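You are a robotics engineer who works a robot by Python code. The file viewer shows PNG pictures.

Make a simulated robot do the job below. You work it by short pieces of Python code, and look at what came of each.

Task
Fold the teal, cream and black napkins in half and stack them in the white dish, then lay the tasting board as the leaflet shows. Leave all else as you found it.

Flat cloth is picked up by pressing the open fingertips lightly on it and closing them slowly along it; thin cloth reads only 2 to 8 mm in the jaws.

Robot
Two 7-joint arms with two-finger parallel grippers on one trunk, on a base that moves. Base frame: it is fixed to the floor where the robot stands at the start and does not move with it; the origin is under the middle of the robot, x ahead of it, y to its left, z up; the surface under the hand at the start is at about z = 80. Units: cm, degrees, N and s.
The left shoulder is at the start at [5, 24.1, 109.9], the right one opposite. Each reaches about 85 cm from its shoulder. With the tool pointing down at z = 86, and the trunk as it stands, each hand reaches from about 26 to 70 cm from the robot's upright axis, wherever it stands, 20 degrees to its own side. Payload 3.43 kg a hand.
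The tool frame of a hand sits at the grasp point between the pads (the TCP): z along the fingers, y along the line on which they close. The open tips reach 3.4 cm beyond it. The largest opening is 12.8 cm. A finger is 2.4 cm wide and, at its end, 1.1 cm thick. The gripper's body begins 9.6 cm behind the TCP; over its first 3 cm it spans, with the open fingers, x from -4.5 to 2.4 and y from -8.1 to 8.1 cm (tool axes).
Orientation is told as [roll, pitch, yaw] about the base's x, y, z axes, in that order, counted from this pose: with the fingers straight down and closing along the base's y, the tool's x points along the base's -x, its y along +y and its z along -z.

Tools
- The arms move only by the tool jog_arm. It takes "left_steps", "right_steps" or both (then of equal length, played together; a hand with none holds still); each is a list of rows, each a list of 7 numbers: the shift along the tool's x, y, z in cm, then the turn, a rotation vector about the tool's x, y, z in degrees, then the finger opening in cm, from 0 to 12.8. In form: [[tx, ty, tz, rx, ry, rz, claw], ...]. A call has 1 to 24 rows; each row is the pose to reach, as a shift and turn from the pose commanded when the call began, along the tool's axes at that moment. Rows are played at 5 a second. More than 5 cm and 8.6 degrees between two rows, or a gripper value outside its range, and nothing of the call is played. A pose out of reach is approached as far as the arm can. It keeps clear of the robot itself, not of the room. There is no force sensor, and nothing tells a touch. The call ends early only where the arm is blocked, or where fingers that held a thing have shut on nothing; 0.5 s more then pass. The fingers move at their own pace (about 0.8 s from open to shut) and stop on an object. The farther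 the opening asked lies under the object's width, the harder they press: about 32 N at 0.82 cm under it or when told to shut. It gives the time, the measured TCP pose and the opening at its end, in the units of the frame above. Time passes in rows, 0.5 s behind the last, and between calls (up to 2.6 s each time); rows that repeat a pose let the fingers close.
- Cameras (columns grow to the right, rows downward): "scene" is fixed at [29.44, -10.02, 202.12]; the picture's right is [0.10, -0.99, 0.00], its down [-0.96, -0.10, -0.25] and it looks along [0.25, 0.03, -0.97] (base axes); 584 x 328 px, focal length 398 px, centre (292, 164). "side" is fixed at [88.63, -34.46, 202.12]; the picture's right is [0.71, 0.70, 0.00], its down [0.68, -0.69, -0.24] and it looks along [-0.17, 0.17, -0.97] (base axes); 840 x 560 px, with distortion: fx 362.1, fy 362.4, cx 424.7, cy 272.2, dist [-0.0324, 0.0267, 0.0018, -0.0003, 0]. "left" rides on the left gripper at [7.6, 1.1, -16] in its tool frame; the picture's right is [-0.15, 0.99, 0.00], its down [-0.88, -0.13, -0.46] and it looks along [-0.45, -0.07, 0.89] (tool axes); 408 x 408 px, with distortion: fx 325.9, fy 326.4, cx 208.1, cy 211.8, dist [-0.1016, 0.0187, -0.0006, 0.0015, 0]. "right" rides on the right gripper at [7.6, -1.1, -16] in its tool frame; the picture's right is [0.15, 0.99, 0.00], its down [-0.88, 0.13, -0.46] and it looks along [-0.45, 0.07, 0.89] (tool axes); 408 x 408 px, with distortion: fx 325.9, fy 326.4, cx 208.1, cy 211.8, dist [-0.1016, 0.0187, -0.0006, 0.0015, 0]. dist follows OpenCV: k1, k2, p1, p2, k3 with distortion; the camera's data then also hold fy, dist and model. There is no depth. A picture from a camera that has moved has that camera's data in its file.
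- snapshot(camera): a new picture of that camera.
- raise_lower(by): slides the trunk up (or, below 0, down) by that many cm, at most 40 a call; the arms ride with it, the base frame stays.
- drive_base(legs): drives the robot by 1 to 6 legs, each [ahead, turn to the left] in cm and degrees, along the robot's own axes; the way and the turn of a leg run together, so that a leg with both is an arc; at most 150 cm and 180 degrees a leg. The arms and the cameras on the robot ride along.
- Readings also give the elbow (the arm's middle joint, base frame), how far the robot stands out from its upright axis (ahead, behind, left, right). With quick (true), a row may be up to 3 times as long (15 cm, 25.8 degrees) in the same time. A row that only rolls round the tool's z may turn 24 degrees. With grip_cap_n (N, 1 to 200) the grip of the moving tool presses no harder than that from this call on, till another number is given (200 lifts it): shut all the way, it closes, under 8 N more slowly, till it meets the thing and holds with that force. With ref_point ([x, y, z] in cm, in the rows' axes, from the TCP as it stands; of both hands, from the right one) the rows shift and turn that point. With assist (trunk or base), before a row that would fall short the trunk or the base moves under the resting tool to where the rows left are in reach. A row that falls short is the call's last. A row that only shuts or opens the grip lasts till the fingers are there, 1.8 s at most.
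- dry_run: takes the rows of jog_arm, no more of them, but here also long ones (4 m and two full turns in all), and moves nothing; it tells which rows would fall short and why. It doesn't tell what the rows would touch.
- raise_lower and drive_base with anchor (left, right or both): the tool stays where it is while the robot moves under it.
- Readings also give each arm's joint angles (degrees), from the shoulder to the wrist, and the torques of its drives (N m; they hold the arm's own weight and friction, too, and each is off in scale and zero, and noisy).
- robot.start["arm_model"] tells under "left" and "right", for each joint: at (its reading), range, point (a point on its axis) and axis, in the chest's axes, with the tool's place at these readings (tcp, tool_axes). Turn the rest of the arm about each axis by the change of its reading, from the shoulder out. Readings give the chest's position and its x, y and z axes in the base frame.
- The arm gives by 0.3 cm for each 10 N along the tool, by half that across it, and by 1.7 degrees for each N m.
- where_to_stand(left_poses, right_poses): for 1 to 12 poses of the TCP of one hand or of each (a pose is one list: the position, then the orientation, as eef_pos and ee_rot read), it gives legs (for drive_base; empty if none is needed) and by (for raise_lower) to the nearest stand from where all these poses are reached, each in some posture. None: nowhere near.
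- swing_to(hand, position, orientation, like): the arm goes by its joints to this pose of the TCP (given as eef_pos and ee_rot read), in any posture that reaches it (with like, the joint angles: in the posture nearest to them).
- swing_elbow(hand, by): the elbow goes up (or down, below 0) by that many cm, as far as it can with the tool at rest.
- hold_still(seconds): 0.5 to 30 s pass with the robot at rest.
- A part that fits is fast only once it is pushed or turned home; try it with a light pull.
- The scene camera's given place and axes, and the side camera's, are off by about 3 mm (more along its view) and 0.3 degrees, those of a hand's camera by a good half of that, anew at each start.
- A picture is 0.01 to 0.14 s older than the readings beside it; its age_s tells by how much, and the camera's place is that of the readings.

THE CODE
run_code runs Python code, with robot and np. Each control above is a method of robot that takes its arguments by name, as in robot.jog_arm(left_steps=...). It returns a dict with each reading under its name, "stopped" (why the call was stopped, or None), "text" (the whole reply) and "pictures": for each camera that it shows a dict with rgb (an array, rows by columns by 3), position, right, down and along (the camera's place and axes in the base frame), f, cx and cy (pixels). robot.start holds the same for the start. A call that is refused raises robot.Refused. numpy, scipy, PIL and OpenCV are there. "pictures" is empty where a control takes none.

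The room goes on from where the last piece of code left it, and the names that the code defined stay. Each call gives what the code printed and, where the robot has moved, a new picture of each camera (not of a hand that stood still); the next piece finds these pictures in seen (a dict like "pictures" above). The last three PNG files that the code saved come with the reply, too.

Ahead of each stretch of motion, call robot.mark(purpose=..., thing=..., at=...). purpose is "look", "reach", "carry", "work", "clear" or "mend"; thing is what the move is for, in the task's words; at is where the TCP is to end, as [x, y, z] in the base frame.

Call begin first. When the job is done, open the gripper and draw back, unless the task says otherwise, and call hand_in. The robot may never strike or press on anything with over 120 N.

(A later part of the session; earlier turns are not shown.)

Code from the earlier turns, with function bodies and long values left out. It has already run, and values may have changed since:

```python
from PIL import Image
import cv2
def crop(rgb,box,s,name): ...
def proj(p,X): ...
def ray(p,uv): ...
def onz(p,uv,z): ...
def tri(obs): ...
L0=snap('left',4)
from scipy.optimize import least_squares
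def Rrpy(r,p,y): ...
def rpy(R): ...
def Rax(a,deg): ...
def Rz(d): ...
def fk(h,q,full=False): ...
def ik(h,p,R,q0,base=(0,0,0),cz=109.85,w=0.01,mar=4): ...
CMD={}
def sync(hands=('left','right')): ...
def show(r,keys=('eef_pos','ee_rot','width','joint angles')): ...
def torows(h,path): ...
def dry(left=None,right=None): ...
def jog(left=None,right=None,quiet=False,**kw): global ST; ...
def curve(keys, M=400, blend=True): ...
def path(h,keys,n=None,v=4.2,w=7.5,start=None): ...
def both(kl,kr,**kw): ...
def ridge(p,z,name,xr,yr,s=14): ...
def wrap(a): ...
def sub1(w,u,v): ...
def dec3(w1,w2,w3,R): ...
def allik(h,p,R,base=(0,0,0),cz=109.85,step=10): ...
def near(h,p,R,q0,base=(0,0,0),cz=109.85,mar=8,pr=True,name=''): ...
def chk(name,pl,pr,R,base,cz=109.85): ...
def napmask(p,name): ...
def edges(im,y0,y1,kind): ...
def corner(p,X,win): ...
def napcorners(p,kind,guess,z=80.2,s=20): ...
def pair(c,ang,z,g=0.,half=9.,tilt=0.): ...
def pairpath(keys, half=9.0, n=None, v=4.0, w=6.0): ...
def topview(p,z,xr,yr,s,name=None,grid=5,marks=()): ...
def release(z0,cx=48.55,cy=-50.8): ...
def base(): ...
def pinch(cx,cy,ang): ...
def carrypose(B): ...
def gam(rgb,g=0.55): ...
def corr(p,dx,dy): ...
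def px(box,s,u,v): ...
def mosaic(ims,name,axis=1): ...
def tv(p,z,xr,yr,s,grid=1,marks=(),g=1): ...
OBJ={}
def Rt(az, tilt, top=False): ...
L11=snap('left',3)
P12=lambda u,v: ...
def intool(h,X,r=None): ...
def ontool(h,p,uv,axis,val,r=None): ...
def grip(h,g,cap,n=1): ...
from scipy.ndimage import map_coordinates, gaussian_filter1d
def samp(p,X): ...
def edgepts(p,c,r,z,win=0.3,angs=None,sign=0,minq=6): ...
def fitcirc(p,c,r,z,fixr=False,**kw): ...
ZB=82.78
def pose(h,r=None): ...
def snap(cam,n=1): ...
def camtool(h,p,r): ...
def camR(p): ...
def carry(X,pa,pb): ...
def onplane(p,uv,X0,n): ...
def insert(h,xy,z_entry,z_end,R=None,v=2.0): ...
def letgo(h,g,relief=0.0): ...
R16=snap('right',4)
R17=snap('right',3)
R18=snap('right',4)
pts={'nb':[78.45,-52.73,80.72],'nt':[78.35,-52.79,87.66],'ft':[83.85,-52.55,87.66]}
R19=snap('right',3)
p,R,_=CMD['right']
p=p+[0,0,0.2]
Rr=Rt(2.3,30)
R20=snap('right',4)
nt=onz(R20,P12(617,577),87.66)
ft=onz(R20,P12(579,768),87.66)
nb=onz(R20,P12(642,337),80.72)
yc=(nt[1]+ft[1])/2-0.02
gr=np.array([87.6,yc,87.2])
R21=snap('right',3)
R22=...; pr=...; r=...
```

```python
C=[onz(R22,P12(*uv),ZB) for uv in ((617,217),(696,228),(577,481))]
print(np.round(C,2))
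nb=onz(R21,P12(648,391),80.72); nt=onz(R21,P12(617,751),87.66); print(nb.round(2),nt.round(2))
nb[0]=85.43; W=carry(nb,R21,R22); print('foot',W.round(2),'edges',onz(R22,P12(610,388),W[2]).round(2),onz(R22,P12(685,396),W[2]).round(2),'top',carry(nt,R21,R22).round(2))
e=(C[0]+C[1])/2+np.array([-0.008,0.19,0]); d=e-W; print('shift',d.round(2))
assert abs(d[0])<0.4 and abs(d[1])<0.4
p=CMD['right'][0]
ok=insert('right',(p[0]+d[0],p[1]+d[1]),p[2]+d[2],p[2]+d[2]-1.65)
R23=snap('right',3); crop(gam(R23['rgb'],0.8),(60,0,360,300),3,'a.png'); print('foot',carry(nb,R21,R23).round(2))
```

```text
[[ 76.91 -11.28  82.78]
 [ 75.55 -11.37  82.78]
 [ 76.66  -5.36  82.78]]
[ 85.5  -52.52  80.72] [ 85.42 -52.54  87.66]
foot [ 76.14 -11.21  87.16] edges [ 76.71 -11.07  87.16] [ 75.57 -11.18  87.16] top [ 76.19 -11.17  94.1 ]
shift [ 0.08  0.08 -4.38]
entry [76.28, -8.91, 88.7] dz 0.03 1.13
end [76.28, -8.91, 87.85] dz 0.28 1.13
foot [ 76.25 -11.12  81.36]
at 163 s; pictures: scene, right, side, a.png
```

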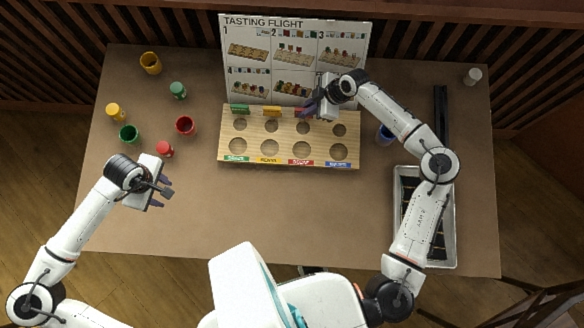

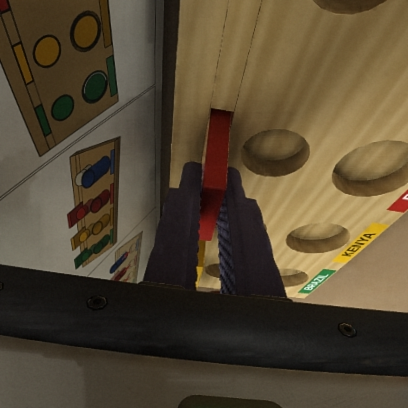

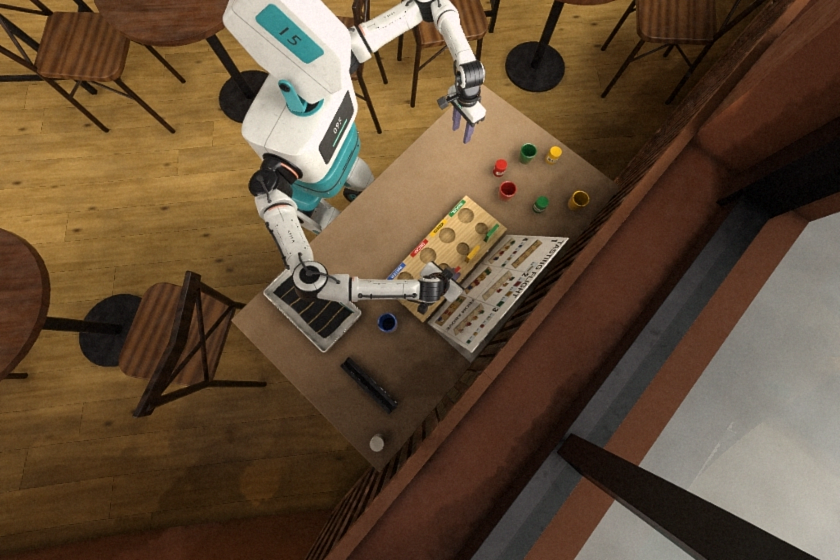

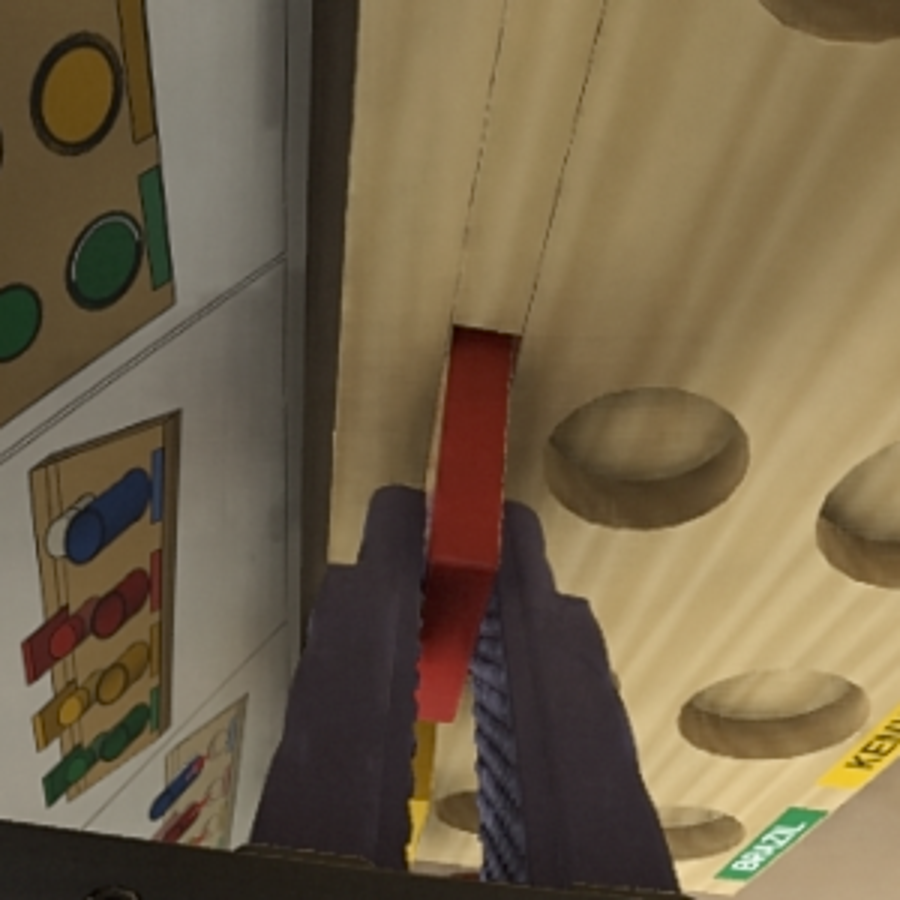

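```python
from scipy.spatial import ConvexHull
TH=np.radians(np.arange(0,360,5)); CI=np.stack([np.cos(TH),np.sin(TH),0*TH],1)
def cylpts(c,r,z0,z1,r1=None):
    r1=r if r1 is None else r1
    return np.r_[np.array([c[0],c[1],z0])+r*CI,np.array([c[0],c[1],z1])+r1*CI]
def siledges(p,X,win=3.0,minq=5,skip=None):
    uv=proj(p,X); H=uv[ConvexHull(uv).vertices]; H=np.r_[H,H[:1]]; L=np.r_[0,np.cumsum(np.linalg.norm(np.diff(H,axis=0),axis=1))]
    g=p['rgb'].astype(float); g=255*(g/255)**0.7; out=[]; t=np.arange(-win-1,win+1.01,0.2)
    for s in np.arange(0,L[-1],L[-1]/90):
        i=min(np.searchsorted(L,s,'right')-1,len(H)-2); e=(H[i+1]-H[i])/(L[i+1]-L[i]); q=H[i]+e*(s-L[i]); n=np.array([e[1],-e[0]])
        if n@(q-uv.mean(0))<0: n=-n
        if skip is not None and skip(q): continue
        S=q+np.outer(t,n); v=np.stack([map_coordinates(g[...,c],[S[:,1],S[:,0]],order=1,cval=np.nan) for c in range(3)],-1)
        if np.isnan(v).any(): continue
        m=np.linalg.norm(gaussian_filter1d(v,2.5,axis=0,order=1),axis=1)*5; m[:5]=0; m[-5:]=0; k=np.argmax(m)
        if m[k]>minq and 5<k<len(t)-6: out.append([*S[k],*n])
    return np.array(out).reshape(-1,4)
def fitcyl(ps,c,r,z0,z1,free='xy',wins=(5,3,2),draw=None,skip=None):
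    x=dict(x=c[0],y=c[1],r=r,b=z0,t=z1)
    def pts(v):
        d=dict(x); d.update(zip(free,v)); return cylpts((d['x'],d['y']),d['r'],d['b'],d['t'])
    for w in wins:
        v0=[x[k] for k in free]; E=[siledges(p,pts(v0),w if p['f']<340 else min(w,1.5),skip=skip) for p in ps]
        def f(v): return np.concatenate([(e[:,:2]*e[:,2:]).sum(1)-(proj(p,pts(v))@e[:,2:].T).max(0) for p,e in zip(ps,E)])
        s=least_squares(f,v0,loss='cauchy',f_scale=0.5); x.update(zip(free,s.x))
    print({k:round(float(v),2) for k,v in x.items()},'inliers',(np.abs(s.fun)<0.8).sum(),'of',len(s.fun))
    if draw:
        ims=[]
        for p in ps:
            uv=proj(p,pts([x[k] for k in free])); cc=uv.mean(0); h=int(max(np.ptp(uv,axis=0))*0.7)+2; box=(int(cc[0])-h,int(cc[1])-h,int(cc[0])+h,int(cc[1])+h); sc=400/(2*h)
            im=np.array(Image.fromarray(gam(p['rgb'],0.7)).crop(box).resize((400,400),Image.BICUBIC))
            for u in uv: cv2.circle(im,(int((u[0]+0.5-box[0])*sc),int((u[1]+0.5-box[1])*sc)),1,(255,0,255),-1)
            ims.append(im)
        Image.fromarray(np.concatenate(ims,1)).save(draw)
    return x
w=fitcyl([R20,R21,R16,R17],(95.28,-61.9),2.05,80,86,'xyrt',draw='a.png')
for p in (R20,R21,R16,R17): fitcyl([p],(w['x'],w['y']),w['r'],80,w['t'])
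for az,t in ((-20,50),(-20,53),(-10,53),(-20,56)):
    R=Rt(az,t); g=np.array([w['x'],w['y'],85.2])-0.9*(Rz(az)@[1,0,0])
    near('right',g,R,np.array([85,60,-95,50,70,-35,40]),base(),name=str((az,t)))
    R=Rt(20,t); near('right',np.array([71.8,-20.3,86.5]),R,np.array([85,60,-95,120,70,-55,0]),base(),name='place')
    R=Rt(45,t); near('right',np.array([71.8,-20.3,86.5]),R,np.array([85,60,-95,120,70,-55,0]),base(),name='place45')
```

```text
{'x': 95.88, 'y': -62.11, 'r': 2.14, 'b': 80.0, 't': 86.11} inliers 217 of 251
{'x': 95.83, 'y': -62.1, 'r': 2.14, 'b': 80.0, 't': 86.11} inliers 57 of 62
{'x': 95.88, 'y': -62.12, 'r': 2.14, 'b': 80.0, 't': 86.11} inliers 57 of 65
{'x': 95.93, 'y': -62.1, 'r': 2.14, 'b': 80.0, 't': 86.11} inliers 58 of 62
{'x': 96.07, 'y': -62.17, 'r': 2.14, 'b': 80.0, 't': 86.11} inliers 60 of 62
(-20, 50) right d=58.7 [ 79  67 -96  40  76 -30  32] mg 38 elbow [ 49. -51. 107.]
place right d=30.9 [ 71  75 -87 127  29 -58  74] mg 17 elbow [ 46. -55. 107.]
place45 right d=34.6 [ 80  84 -96 119  59 -30  30] mg 25 elbow [ 43. -57. 109.]
(-20, 53) right d=58.1 [ 77  69 -95  44  67 -27  40] mg 42 elbow [ 48. -52. 107.]
place right d=30.5 [ 66  76 -84 128  23 -58  77] mg 16 elbow [ 45. -55. 106.]
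place45 right d=34.4 [ 69  85 -86 119  53 -26  33] mg 25 elbow [ 42. -58. 108.]
(-10, 53) right d=58.8 [ 70  70 -82  39  91 -25   5] mg 37 elbow [ 48. -53. 106.]
place right d=30.5 [ 66  76 -84 128  23 -58  77] mg 16 elbow [ 45. -55. 106.]
place45 right d=34.4 [ 69  85 -86 119  53 -26  33] mg 25 elbow [ 42. -58. 108.]
(-20, 56) right d=57.6 [ 75  70 -93  47  58 -25  49] mg 45 elbow [ 48. -53. 106.]
place right d=30.1 [ 61  76 -80 129  17 -57  80] mg 15 elbow [ 45. -55. 106.]
place45 right d=34.2 [ 54  85 -73 119  47 -23  37] mg 25 elbow [ 41. -58. 108.]
at 163 s; pictures: a.png
```

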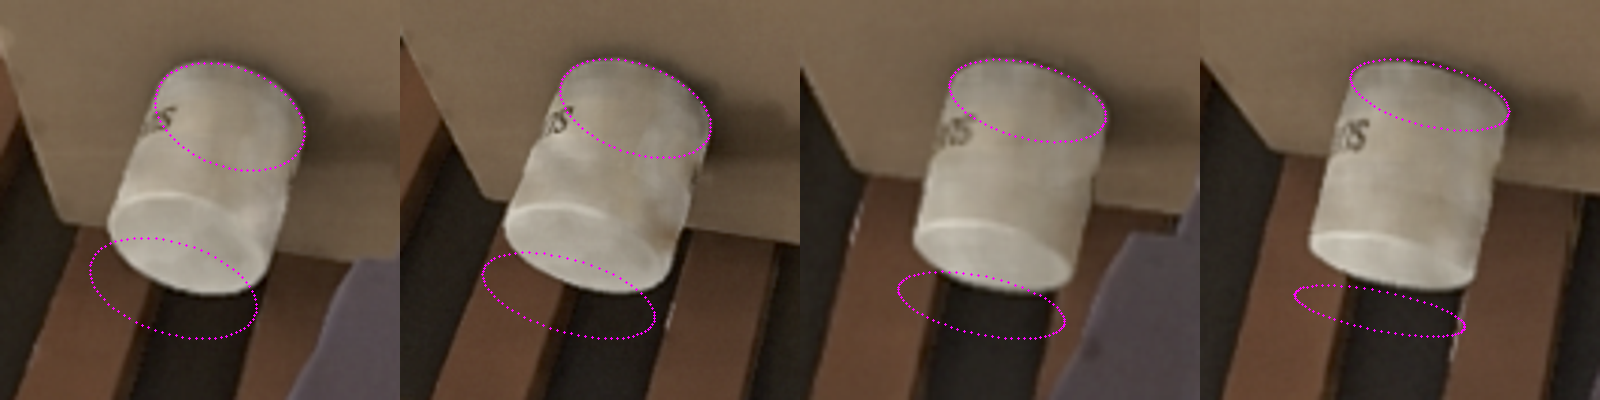

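```python
w=fitcyl([R20,R21,R16,R17],(95.8,-62.1),2.1,80,85,'xyrt',draw='a.png')
w2=fitcyl([R20,R21,R16,R17],(95.8,-62.1),2.1,80,85,'xyrtb')
```

```text
{'x': 95.85, 'y': -62.1, 'r': 2.13, 'b': 80.0, 't': 84.71} inliers 326 of 359
{'x': 95.59, 'y': -62.02, 'r': 2.11, 'b': 80.21, 't': 84.84} inliers 345 of 358
at 163 s; pictures: a.png
```

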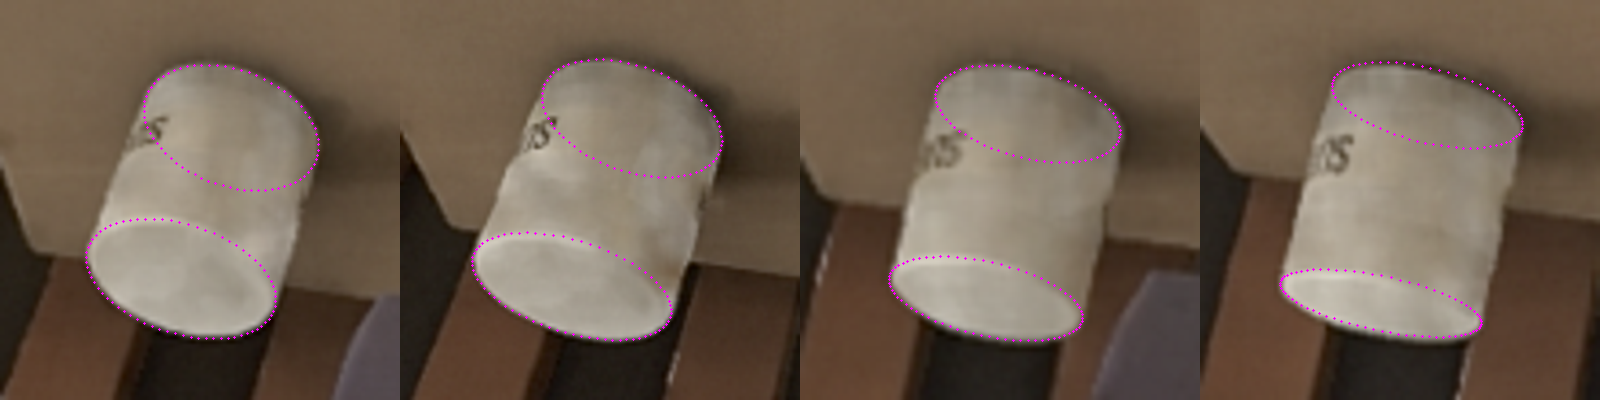

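```python
robot.mark(purpose='clear',thing='red card',at=[76.4,-12,95])
p,R,_=CMD['right']; p=p+[0,0,0.2]
r=jog(right=[(p,R,3.0),(p,R,3.0)]+path('right',[(p-6*R[:,2]+[0,0,1.5],R,3.8)],start=(p,R,3.0),v=3),quiet=True)
robot.mark(purpose='reach',thing='white jar',at=[94.2,-61.5,85])
Rw=Rt(-20,51); jw=np.array([95.6,-62.03]); gw=np.r_[jw-1.5*(Rz(-20)@[1,0,0])[:2],85.0]
pr=path('right',[([76,-30,97],Rt(50,38),5.5),([83,-53,94.5],Rt(-8,49),7),(gw-7*Rw[:,2],Rw,7.5)],v=4.6,w=8)
print(len(pr)); r=dry(right=pr)
if 'every row' in r['text']: r=jog(right=pr)
R24=snap('right',4); print(r['right_elbow'])
w=fitcyl([R24],jw,2.11,80.2,84.84,'xy',draw='a.png'); w=fitcyl([R24,R20,R21,R16,R17],jw,2.11,80.2,84.84,'xyrtb')
```

```text
17
DRY: every row is in reach
t 168.7 stopped None base [10.85, -11.38, 23.7] chest [11.18, -11.31, 109.89]
  left [45.18, 27.64, 97.02] [-0.2, 0.1, 80.1] 4.99 [112.5, 44.6, -100.9, 97.7, -73.6, 92.7, -71.6]
  right [89.12, -59.65, 89.51] [0.2, -50.8, -20.1] 7.45 [107.3, 83.2, -120.6, 71.9, 56.4, -38.6, 54.1]
[42.7, -57.2, 110.5]
{'x': 95.02, 'y': -61.53, 'r': 2.11, 'b': 80.2, 't': 84.84} inliers 21 of 22
{'x': 95.58, 'y': -62.02, 'r': 2.12, 'b': 80.21, 't': 84.84} inliers 343 of 368
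at 169 s; pictures: scene, right, side, a.png
```

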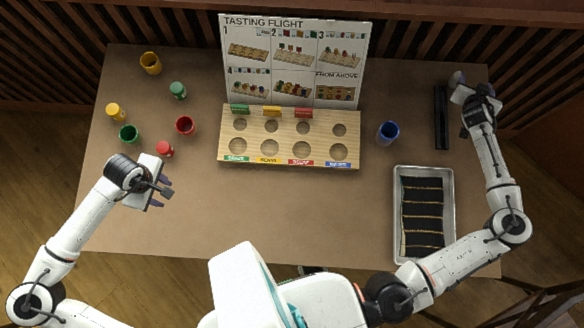

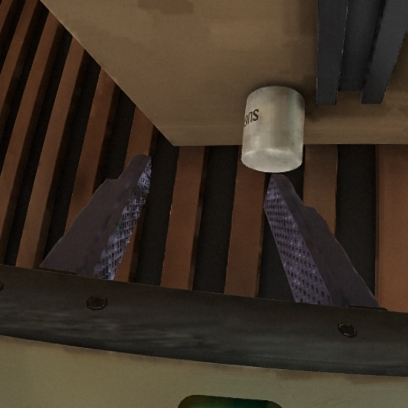

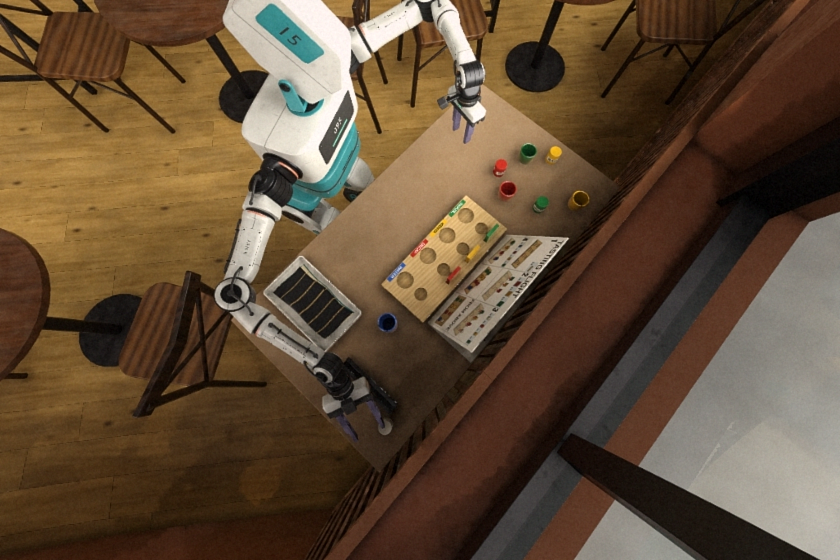

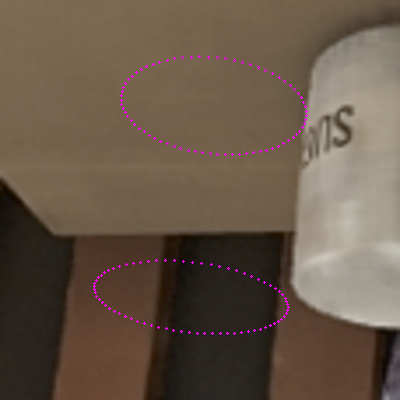

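```python
S=corr(snap('scene',6),-0.42,0.28); D=corr(snap('side',6),0.3,-0.28); R25=snap('right',4)
c0=onz(R25,(272.5,158),84.84); print(c0)
w=fitcyl([R25],c0[:2],2.11,80.2,84.84,'xy',wins=(10,5,3,2),draw='a.png'); w1=fitcyl([R25],(w['x'],w['y']),2.11,80.2,84.84,'xyrt')
print(np.abs(R25['rgb'].astype(int)-R24['rgb']).mean())
mosaic([tv(S,82,(25,105),(-72,62),9,grid=10,g=0.8),tv(D,82,(25,105),(-72,62),9,grid=10,g=0.8)],'b.png',0)
```

```text
[ 93.72877847 -56.89251055  84.84      ]
{'x': 94.24, 'y': -57.04, 'r': 2.11, 'b': 80.2, 't': 84.84} inliers 83 of 90
{'x': 94.26, 'y': -57.05, 'r': 2.13, 'b': 80.2, 't': 84.86} inliers 90 of 90
1.437660194796873
at 169 s; pictures: a.png, _t.png, b.png
```

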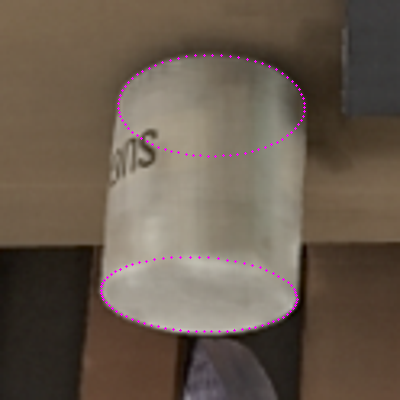

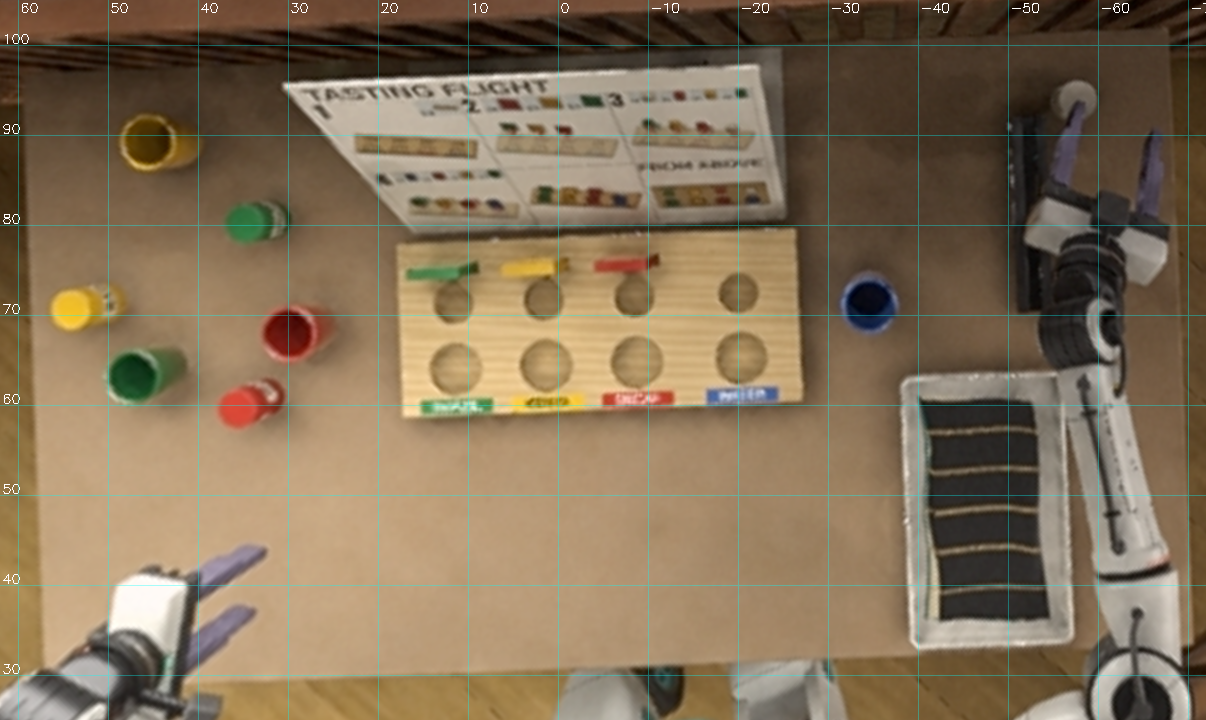

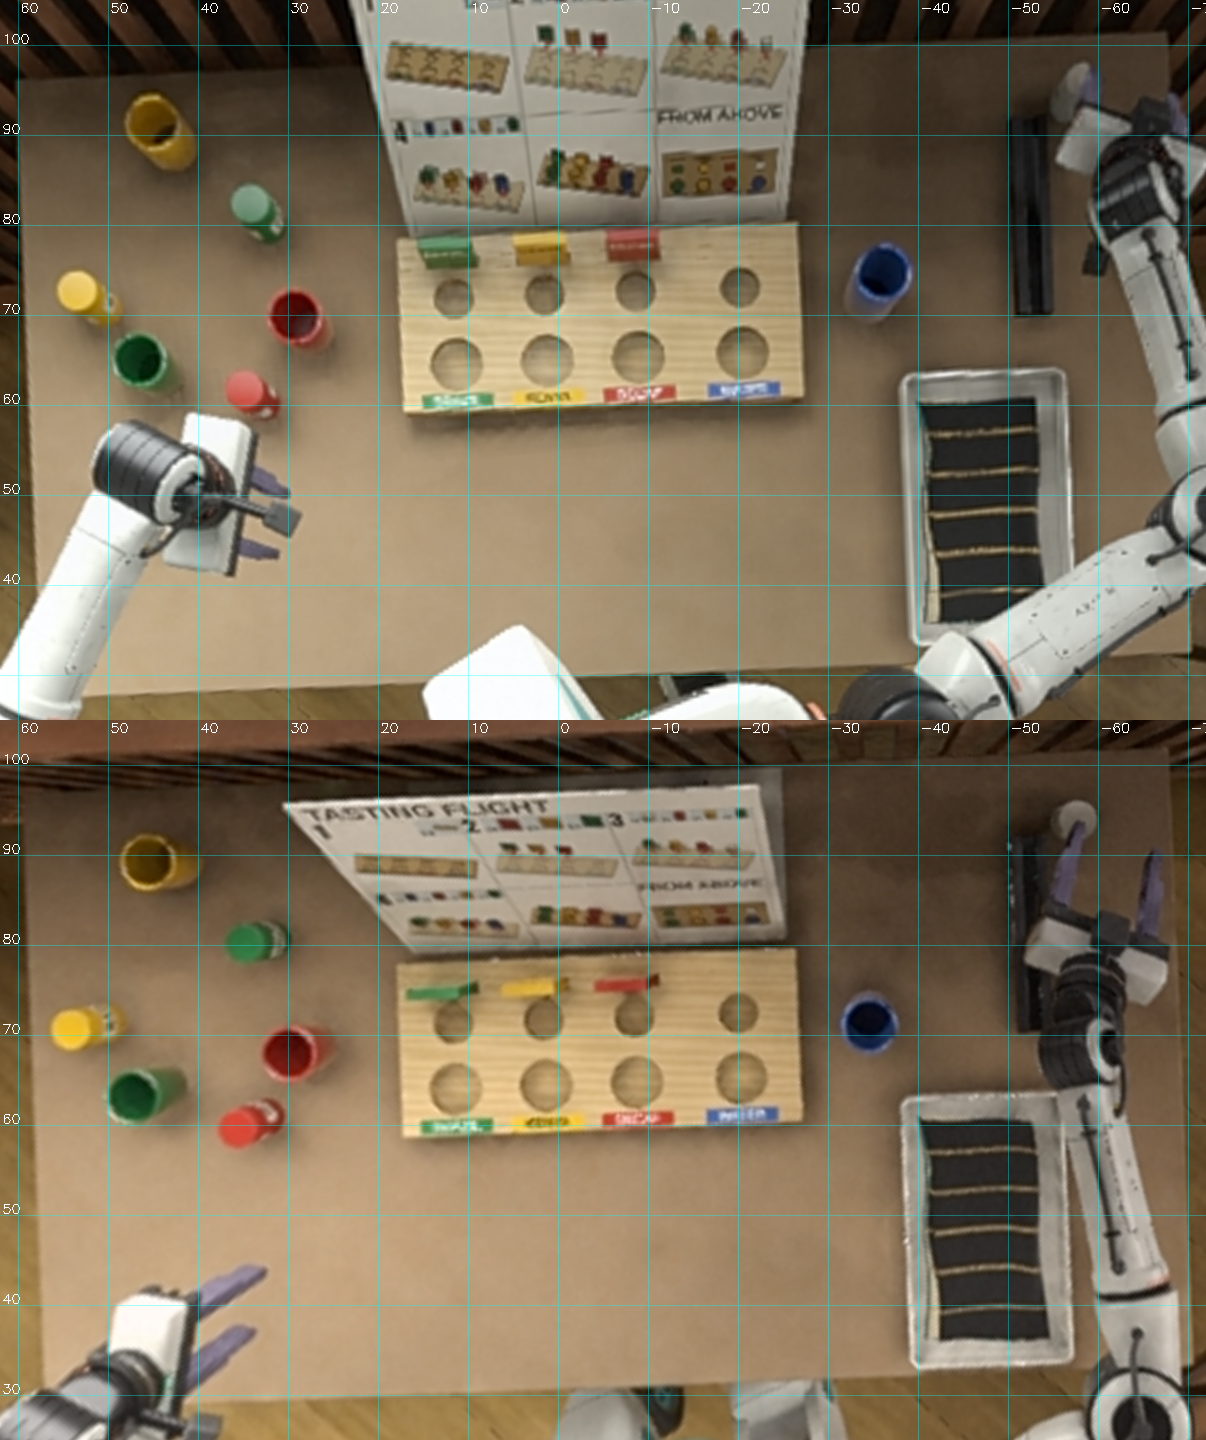

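```python
robot.mark(purpose='reach',thing='white jar',at=[92.85,-56.55,85])
jw=np.array([94.25,-57.05]); gw=np.r_[jw-1.5*(Rz(-20)@[1,0,0])[:2],85.0]
pr=path('right',[(gw-5.2*Rw[:,2]+[0,-0.2,0.6],Rw,7.5),(gw-2.5*Rw[:,2],Rw,7.2),(gw,Rw,6.5)],v=2.2)
r=jog(right=pr+[(gw,Rw,0)],grip_cap_n=15)
R26=snap('right',4)
w=fitcyl([R26],jw,2.12,80.2,84.85,'xy',draw='a.png'); w1=fitcyl([R26,R25],jw,2.12,80.2,84.85,'xyrtb')
```

```text
t 172.1 stopped None base [10.85, -11.38, 23.7] chest [11.18, -11.31, 109.89]
  left [45.19, 27.64, 97.01] [-0.2, 0.1, 80.1] 4.99 [112.4, 44.5, -100.9, 97.7, -73.6, 92.7, -71.6]
  right [92.87, -56.55, 85.09] [0.5, -51.2, -20.4] 4.1 [96.4, 71.9, -121.3, 61.4, 56.1, -31.2, 64.1]
{'x': 94.3, 'y': -57.07, 'r': 2.12, 'b': 80.2, 't': 84.85} inliers 57 of 88
{'x': 94.08, 'y': -57.02, 'r': 2.11, 'b': 80.31, 't': 84.96} inliers 158 of 175
at 172 s; pictures: scene, right, side, a.png
```

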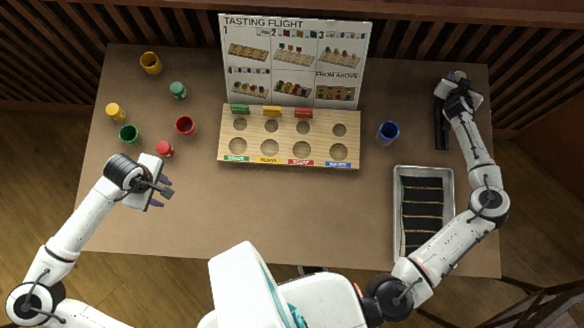

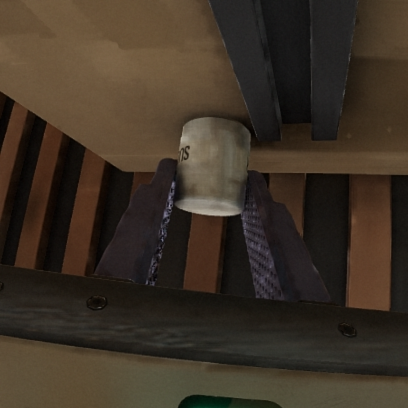

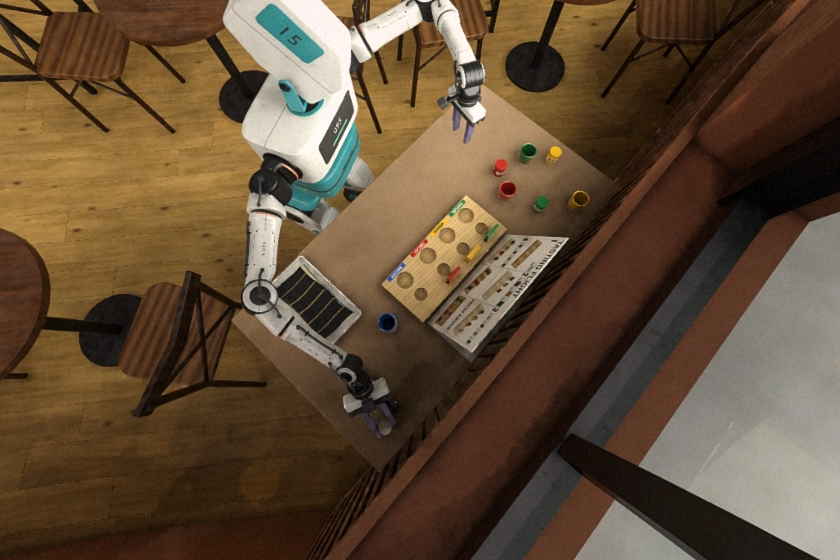

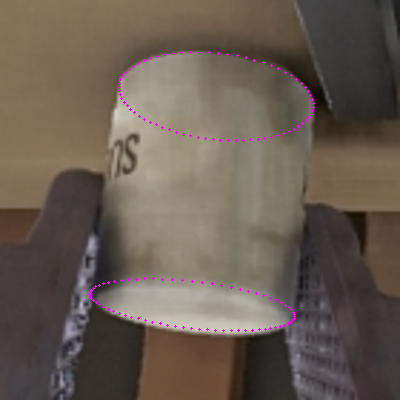

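```python
JW=np.array([94.12,-57.03,80.27])
robot.mark(purpose='carry',thing='white jar',at=[71.45,-20.55,86.2])
Rp=Rt(25,51); hp=np.r_[np.array([72.63,-20.0])-1.33*(Rz(25)@[1,0,0])[:2],89.8]
pr=path('right',[(gw+[-0.4,0,4],Rw,0),([85,-50,96],Rt(-12,51),0),([73,-30,97],Rt(15,51),0),(hp+[-0.1,-0.8,3.5],Rt(24,51),0),(hp,Rp,0)],v=4.0)
print(len(pr)); r=dry(right=pr)
if 'every row' in r['text']: r=jog(right=pr)
print(r['right_elbow'])
R27=snap('right',4); J=carry(JW,R26,R27); print('jar foot',J.round(2))
w=fitcyl([R27],J,2.11,J[2],J[2]+4.65,'xy',draw='b.png'); print('hole',fitcirc(R27,(72.63,-20.0),2.23,ZB,sign=1), fitcirc(R27,(65.45,-20.3),2.93,ZB,sign=1))
crop(gam(R27['rgb'],0.8),(60,0,360,300),4,'a.png')
```

```text
15
DRY: every row is in reach
t 175.7 stopped None base [10.85, -11.38, 23.7] chest [11.17, -11.31, 109.86]
  left [45.2, 27.64, 97.02] [-0.2, 0.1, 80.1] 4.99 [112.5, 44.5, -100.9, 97.6, -73.6, 92.7, -71.6]
  right [71.36, -20.59, 89.77] [0.3, -50.9, 24.8] 4.1 [105.3, 79.1, -117.9, 128.9, 35.5, -50.7, 71.2]
[44.5, -55.9, 111.0]
jar foot [ 72.5  -20.08  84.94]
{'x': 72.57, 'y': -20.0, 'r': 2.11, 'b': 84.94, 't': 89.59} inliers 63 of 82
hole [ 72.72 -19.98   2.25  41.  ] [ 65.54 -20.24   2.95  44.  ]
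at 176 s; pictures: scene, right, side, b.png, a.png
```

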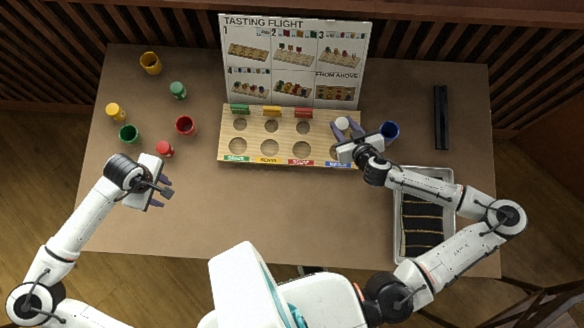

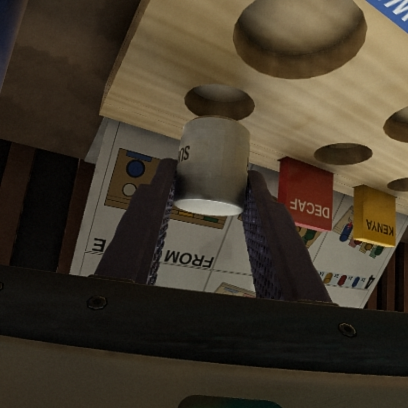

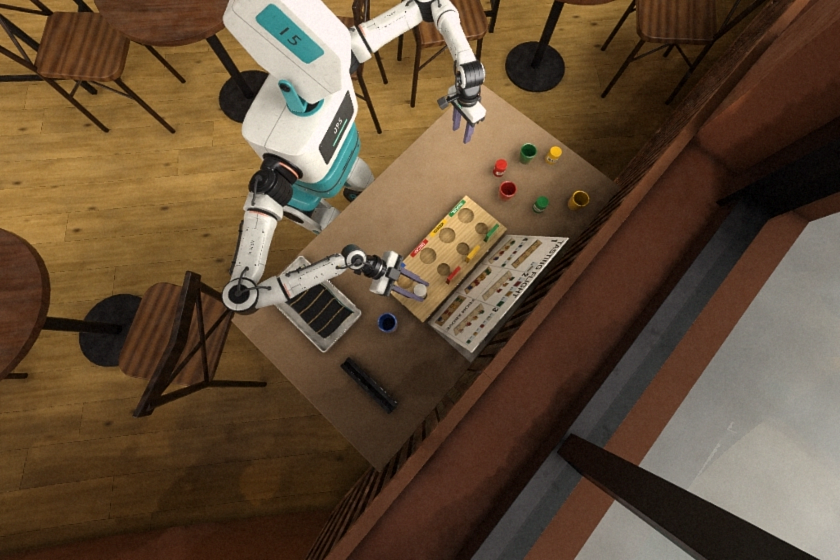

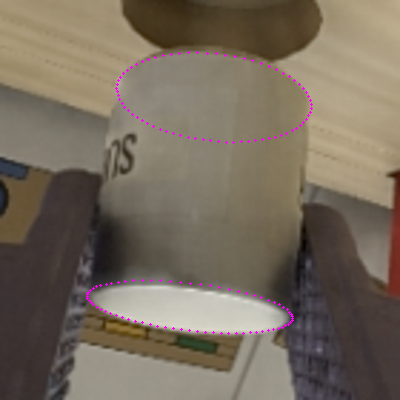

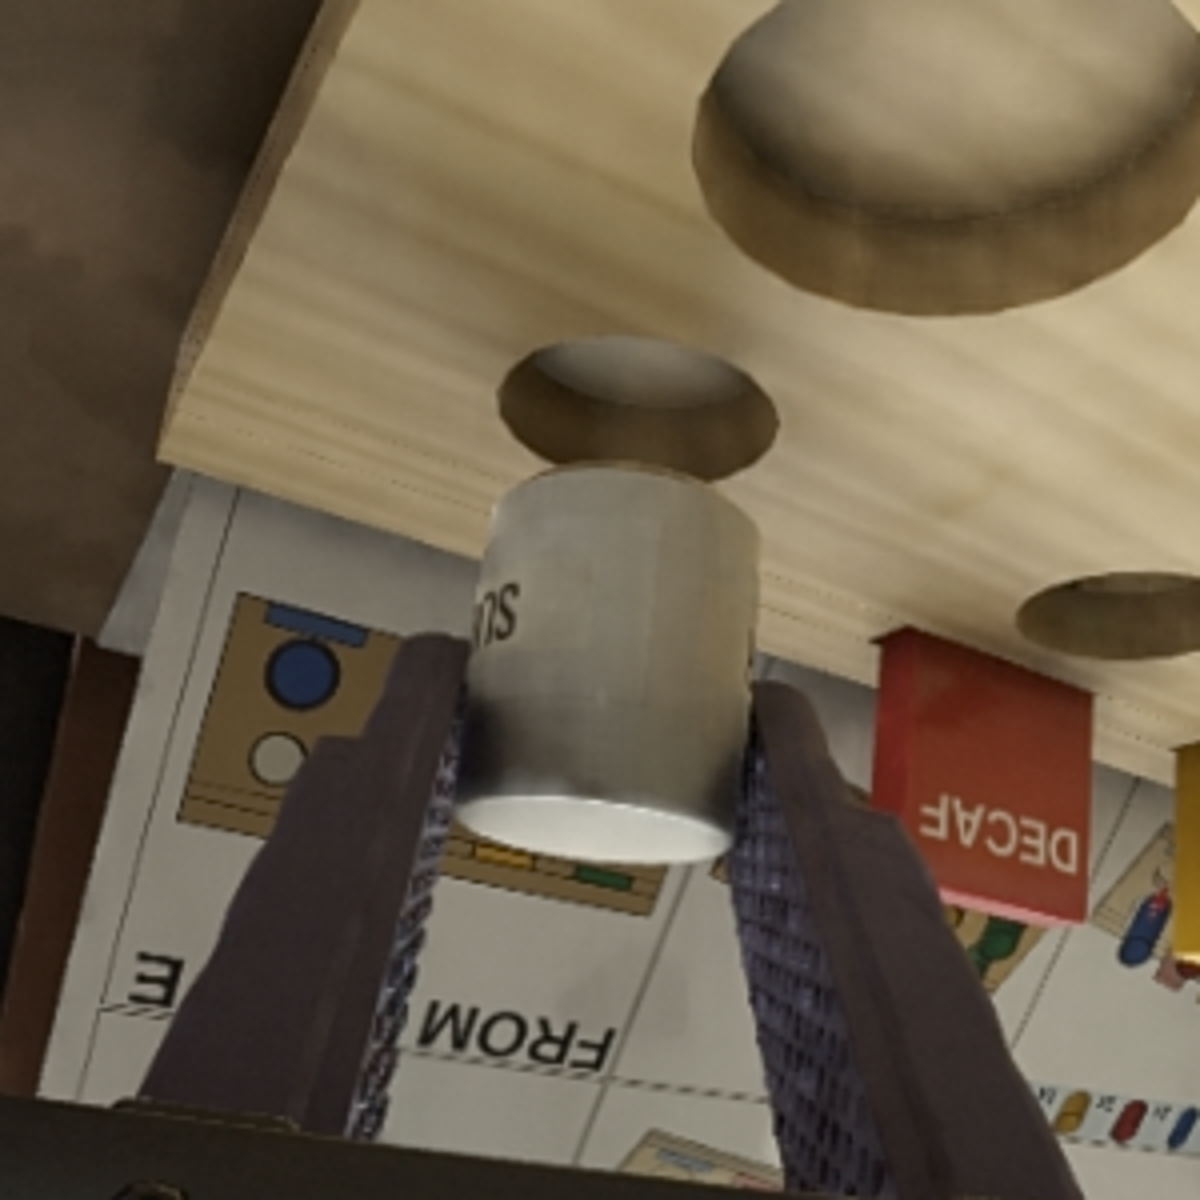

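```python
p=CMD['right'][0]
ok=insert('right',(p[0]+0.11,p[1]+0.05),87.72,86.1)
R28=snap('right',3); crop(gam(R28['rgb'],0.8),(60,0,360,300),3,'a.png'); print('foot',carry(JW,R26,R28).round(2))
```

```text
entry [71.58, -20.5, 87.2] dz 0.03 4.1
end [71.54, -20.49, 86.28] dz 0.18 4.1
foot [ 72.7  -19.97  81.46]
at 178 s; pictures: scene, right, side, a.png
```

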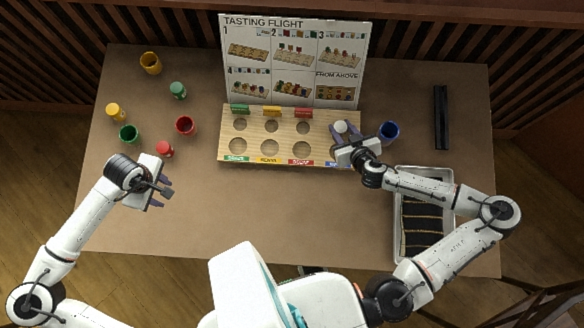

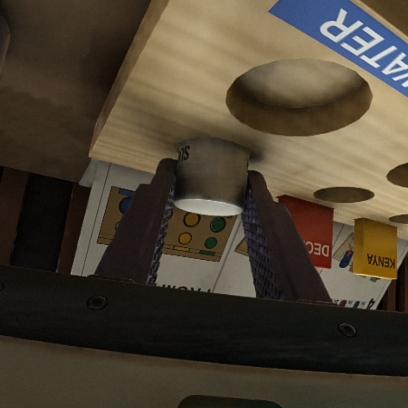

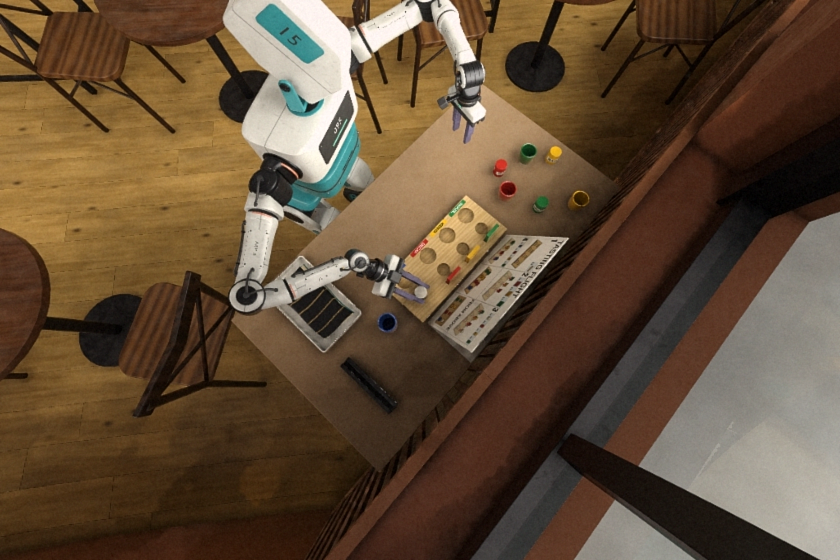

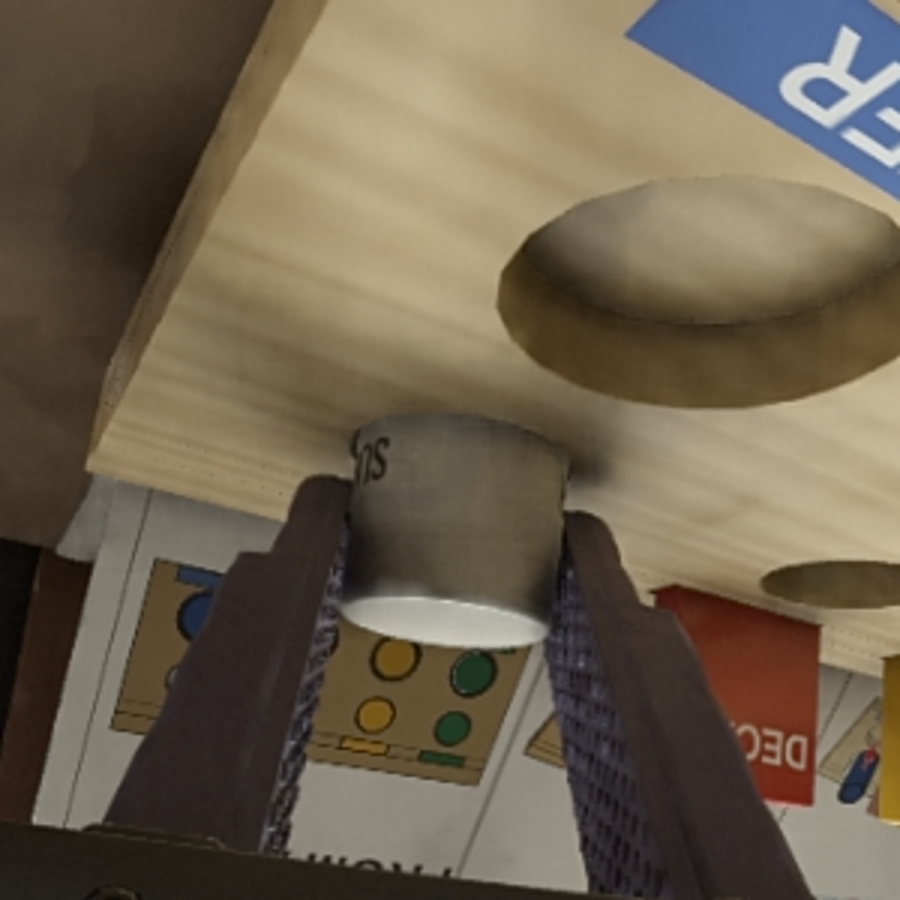

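```python
B0=base()
def gp(c,az,tilt,z,back=0.6): return np.r_[np.array(c[:2])-back*(Rz(az)@[1,0,0])[:2],z]
HJ={'green':(71.32,11.46),'yellow':(71.7,1.47),'red':(72.12,-8.52)}; HC={'green':(64.12,11.2),'yellow':(64.48,1.2),'red':(64.88,-8.8),'blue':(65.45,-20.3)}
q0=np.array([100,50,-105,80,-80,60,20.])
for hd in (-15,-22):
    Bn=(B0[0],B0[1],hd); print(Bn)
    for n,c,az,t,z in (('red jar',OBJ['red jar'],15,25,85.8),('place',HJ['red'],-8,25,87),('yellow jar',OBJ['yellow jar'],30,25,85.8),('place',HJ['yellow'],-3,25,87),('green jar',OBJ['green jar'],18,25,85.8),('place',HJ['green'],0,25,87),('green cup',OBJ['green cup'],25,20,85.8),('place',HC['green'],0,20,87),('yellow cup',OBJ['yellow cup'],25,48,85.4),('place',HC['yellow'],-15,48,86.6)):
        near('left',gp(c,az,t,z),Rt(az,t,True),q0,Bn,name=n)
    near('right',gp((72.1,-34.6),0,30,88),Rt(0,30),np.array([100,50,-105,80,90,-60,0.]),Bn,name='blue')
    near('right',gp(HC['blue'],10,30,89),Rt(10,30),np.array([100,50,-105,80,90,-60,0.]),Bn,name='place')
for n in ('green jar','red jar','yellow cup'):
    print(n); fitcyl([R18,R19],OBJ[n],2.1 if 'jar' in n else 2.8,80.2,86.1,'xyrt')
fitcyl([L0,L11],OBJ['red jar'],2.1,80.1,86.1,'xyrt',draw='a.png')
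```

```text
(11.16, -11.31, -15)
red jar left d=34.6 [ 100  109 -103  119 -111   70   44] mg 25 elbow [ 22.  42. 108.]
place left d=43.2 [ 101   37 -107   97 -107   70   72] mg 40 elbow [ 51.  21. 114.]
yellow jar left d=53.3 [  38   88  -42   66 -100   63   25] mg 52 elbow [ 33.  40. 109.]
place left d=39.9 [ 104   53 -111  106 -108   69   70] mg 36 elbow [ 48.  28. 114.]
green jar left d=51.8 [ 101   70 -111   72  -99   61   38] mg 36 elbow [ 41.  35. 111.]
place left d=38.5 [ 100   69 -105  109 -110   70   60] mg 35 elbow [ 42.  35. 112.]
green cup left d=45.4 [ 101  102 -102   92 -103   72   32] mg 43 elbow [ 26.  42. 109.]
place left d=33.2 [ 110   74 -114  122 -106   74   65] mg 22 elbow [ 39.  36. 113.]
yellow cup left d=57.1 [  89   64 -110   49 -109   33   45] mg 37 elbow [ 44.  33. 109.]
place left d=26.3 [  78   70  -95  137 -153   68   81] mg 7 elbow [ 41.  35. 107.]
blue right d=50.0 [  96   21 -102   78   75  -60   48] mg 44 elbow [ 36. -52. 113.]
place right d=45.5 [ 97  12 -99  91  70 -66  61] mg 35 elbow [ 38. -48. 113.]
(11.16, -11.31, -22)
red jar left d=33.4 [  90  121  -95  121 -109   66   42] mg 23 elbow [ 22.  40. 110.]
place left d=40.3 [ 103   48 -109  105 -109   71   76] mg 38 elbow [ 53.  21. 114.]
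yellow jar left d=52.4 [ 100  101 -102   69 -100   64   23] mg 45 elbow [ 33.  39. 109.]
place left d=37.0 [ 101   65 -106  113 -112   73   71] mg 31 elbow [ 49.  29. 112.]
green jar left d=49.9 [  96   84 -101   78 -103   64   38] mg 46 elbow [ 41.  36. 110.]
place left d=36.0 [ 112   81 -117  115 -111   71   60] mg 29 elbow [ 42.  35. 111.]
green cup left d=44.6 [  89  113  -93   94 -100   69   29] mg 34 elbow [ 26.  40. 110.]
place left d=30.7 [ 103   88 -104  127 -108   79   64] mg 17 elbow [ 39.  37. 110.]
yellow cup left d=55.5 [  94   77 -114   57 -113   33   48] mg 33 elbow [ 44.  34. 110.]
place left d=23.6 [  74   82  -93  142 -155   68   83] mg 2 elbow [ 42.  35. 108.]
blue right d=53.0 [  95    9 -102   67   80  -58   42] mg 32 elbow [ 34. -50. 112.]
place right d=48.3 [ 97   2 -99  83  73 -63  55] mg 25 elbow [ 36. -47. 113.]
green jar
{'x': 80.44, 'y': 32.49, 'r': 2.05, 'b': 80.2, 't': 85.96} inliers 127 of 146
red jar
{'x': 60.58, 'y': 33.38, 'r': 2.05, 'b': 80.2, 't': 86.0} inliers 148 of 178
yellow cup
{'x': 89.27, 'y': 42.92, 'r': 2.67, 'b': 80.2, 't': 85.75} inliers 111 of 150
{'x': 60.47, 'y': 33.49, 'r': 1.96, 'b': 80.1, 't': 86.0} inliers 118 of 169
at 178 s; pictures: a.png
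```

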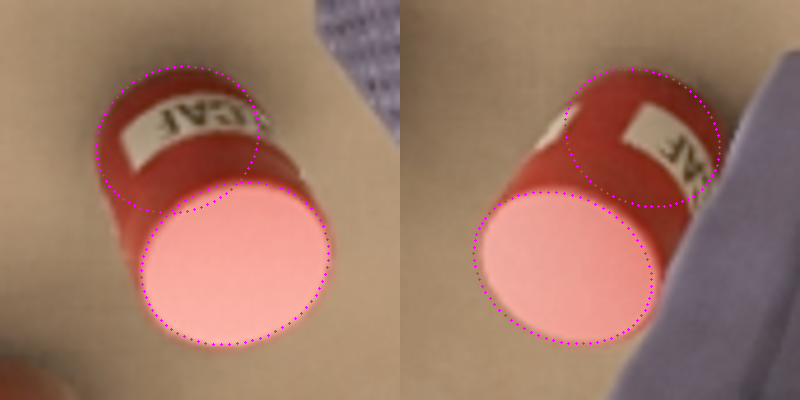

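```python
robot.mark(purpose='clear',thing='white jar',at=[66,-23,96])
p,R,_=CMD['right']; p=p+[0,0,0.15]
r=jog(right=[(p,R,6.3),(p,R,6.3)]+path('right',[(p-4.5*R[:,2]+[0,0,1.2],R,6.5),([66,-21,96.5],Rt(32,36),8)],start=(p,R,6.3),v=3.2))
robot.mark(purpose='reach',thing='red jar',at=[60,33.2,85.8])
ST=robot.drive_base(legs=[[0,-38]]); show(ST); sync()
Rj=Rt(12,25,True); g=gp((60.5,33.45),12,25,85.8)
p0,Rl0,_=CMD['left']; print(rpy(Rl0))
pl=path('left',[([57.5,17,98],Rax([0,1,0],-12)@Rrpy(0,0,118),6),(g-8*Rj[:,2]+[0,0,0.5],Rj,7.2)],v=4.6,w=8.1)
print(len(pl)); r=dry(left=pl)
```

```text
t 180.0 stopped None base [10.85, -11.38, 23.7] chest [11.17, -11.31, 109.93]
  left [45.19, 27.63, 97.01] [-0.2, 0.1, 80.1] 4.99 [112.4, 44.5, -100.9, 97.7, -73.6, 92.7, -71.6]
  right [65.95, -21.01, 96.55] [0.1, -36.0, 31.9] 8.03 [119.8, 80.2, -109.4, 129.9, 75.6, -67.7, 45.1]
t 182.3 stopped None base [10.86, -11.18, -15.5] chest [11.18, -11.29, 109.93]
  left [62.14, -2.61, 96.98] [-0.2, 0.1, 40.9] 4.99 [112.4, 44.6, -100.9, 97.8, -73.7, 92.7, -71.5]
  right [47.51, -53.45, 96.55] [0.2, -36.1, -7.4] 8.03 [119.7, 80.1, -109.3, 129.9, 75.5, -67.6, 45.2]
[-0.2  0.1 40.9]
21
DRY: every row is in reach
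at 182 s; pictures: scene, right, left, side
```

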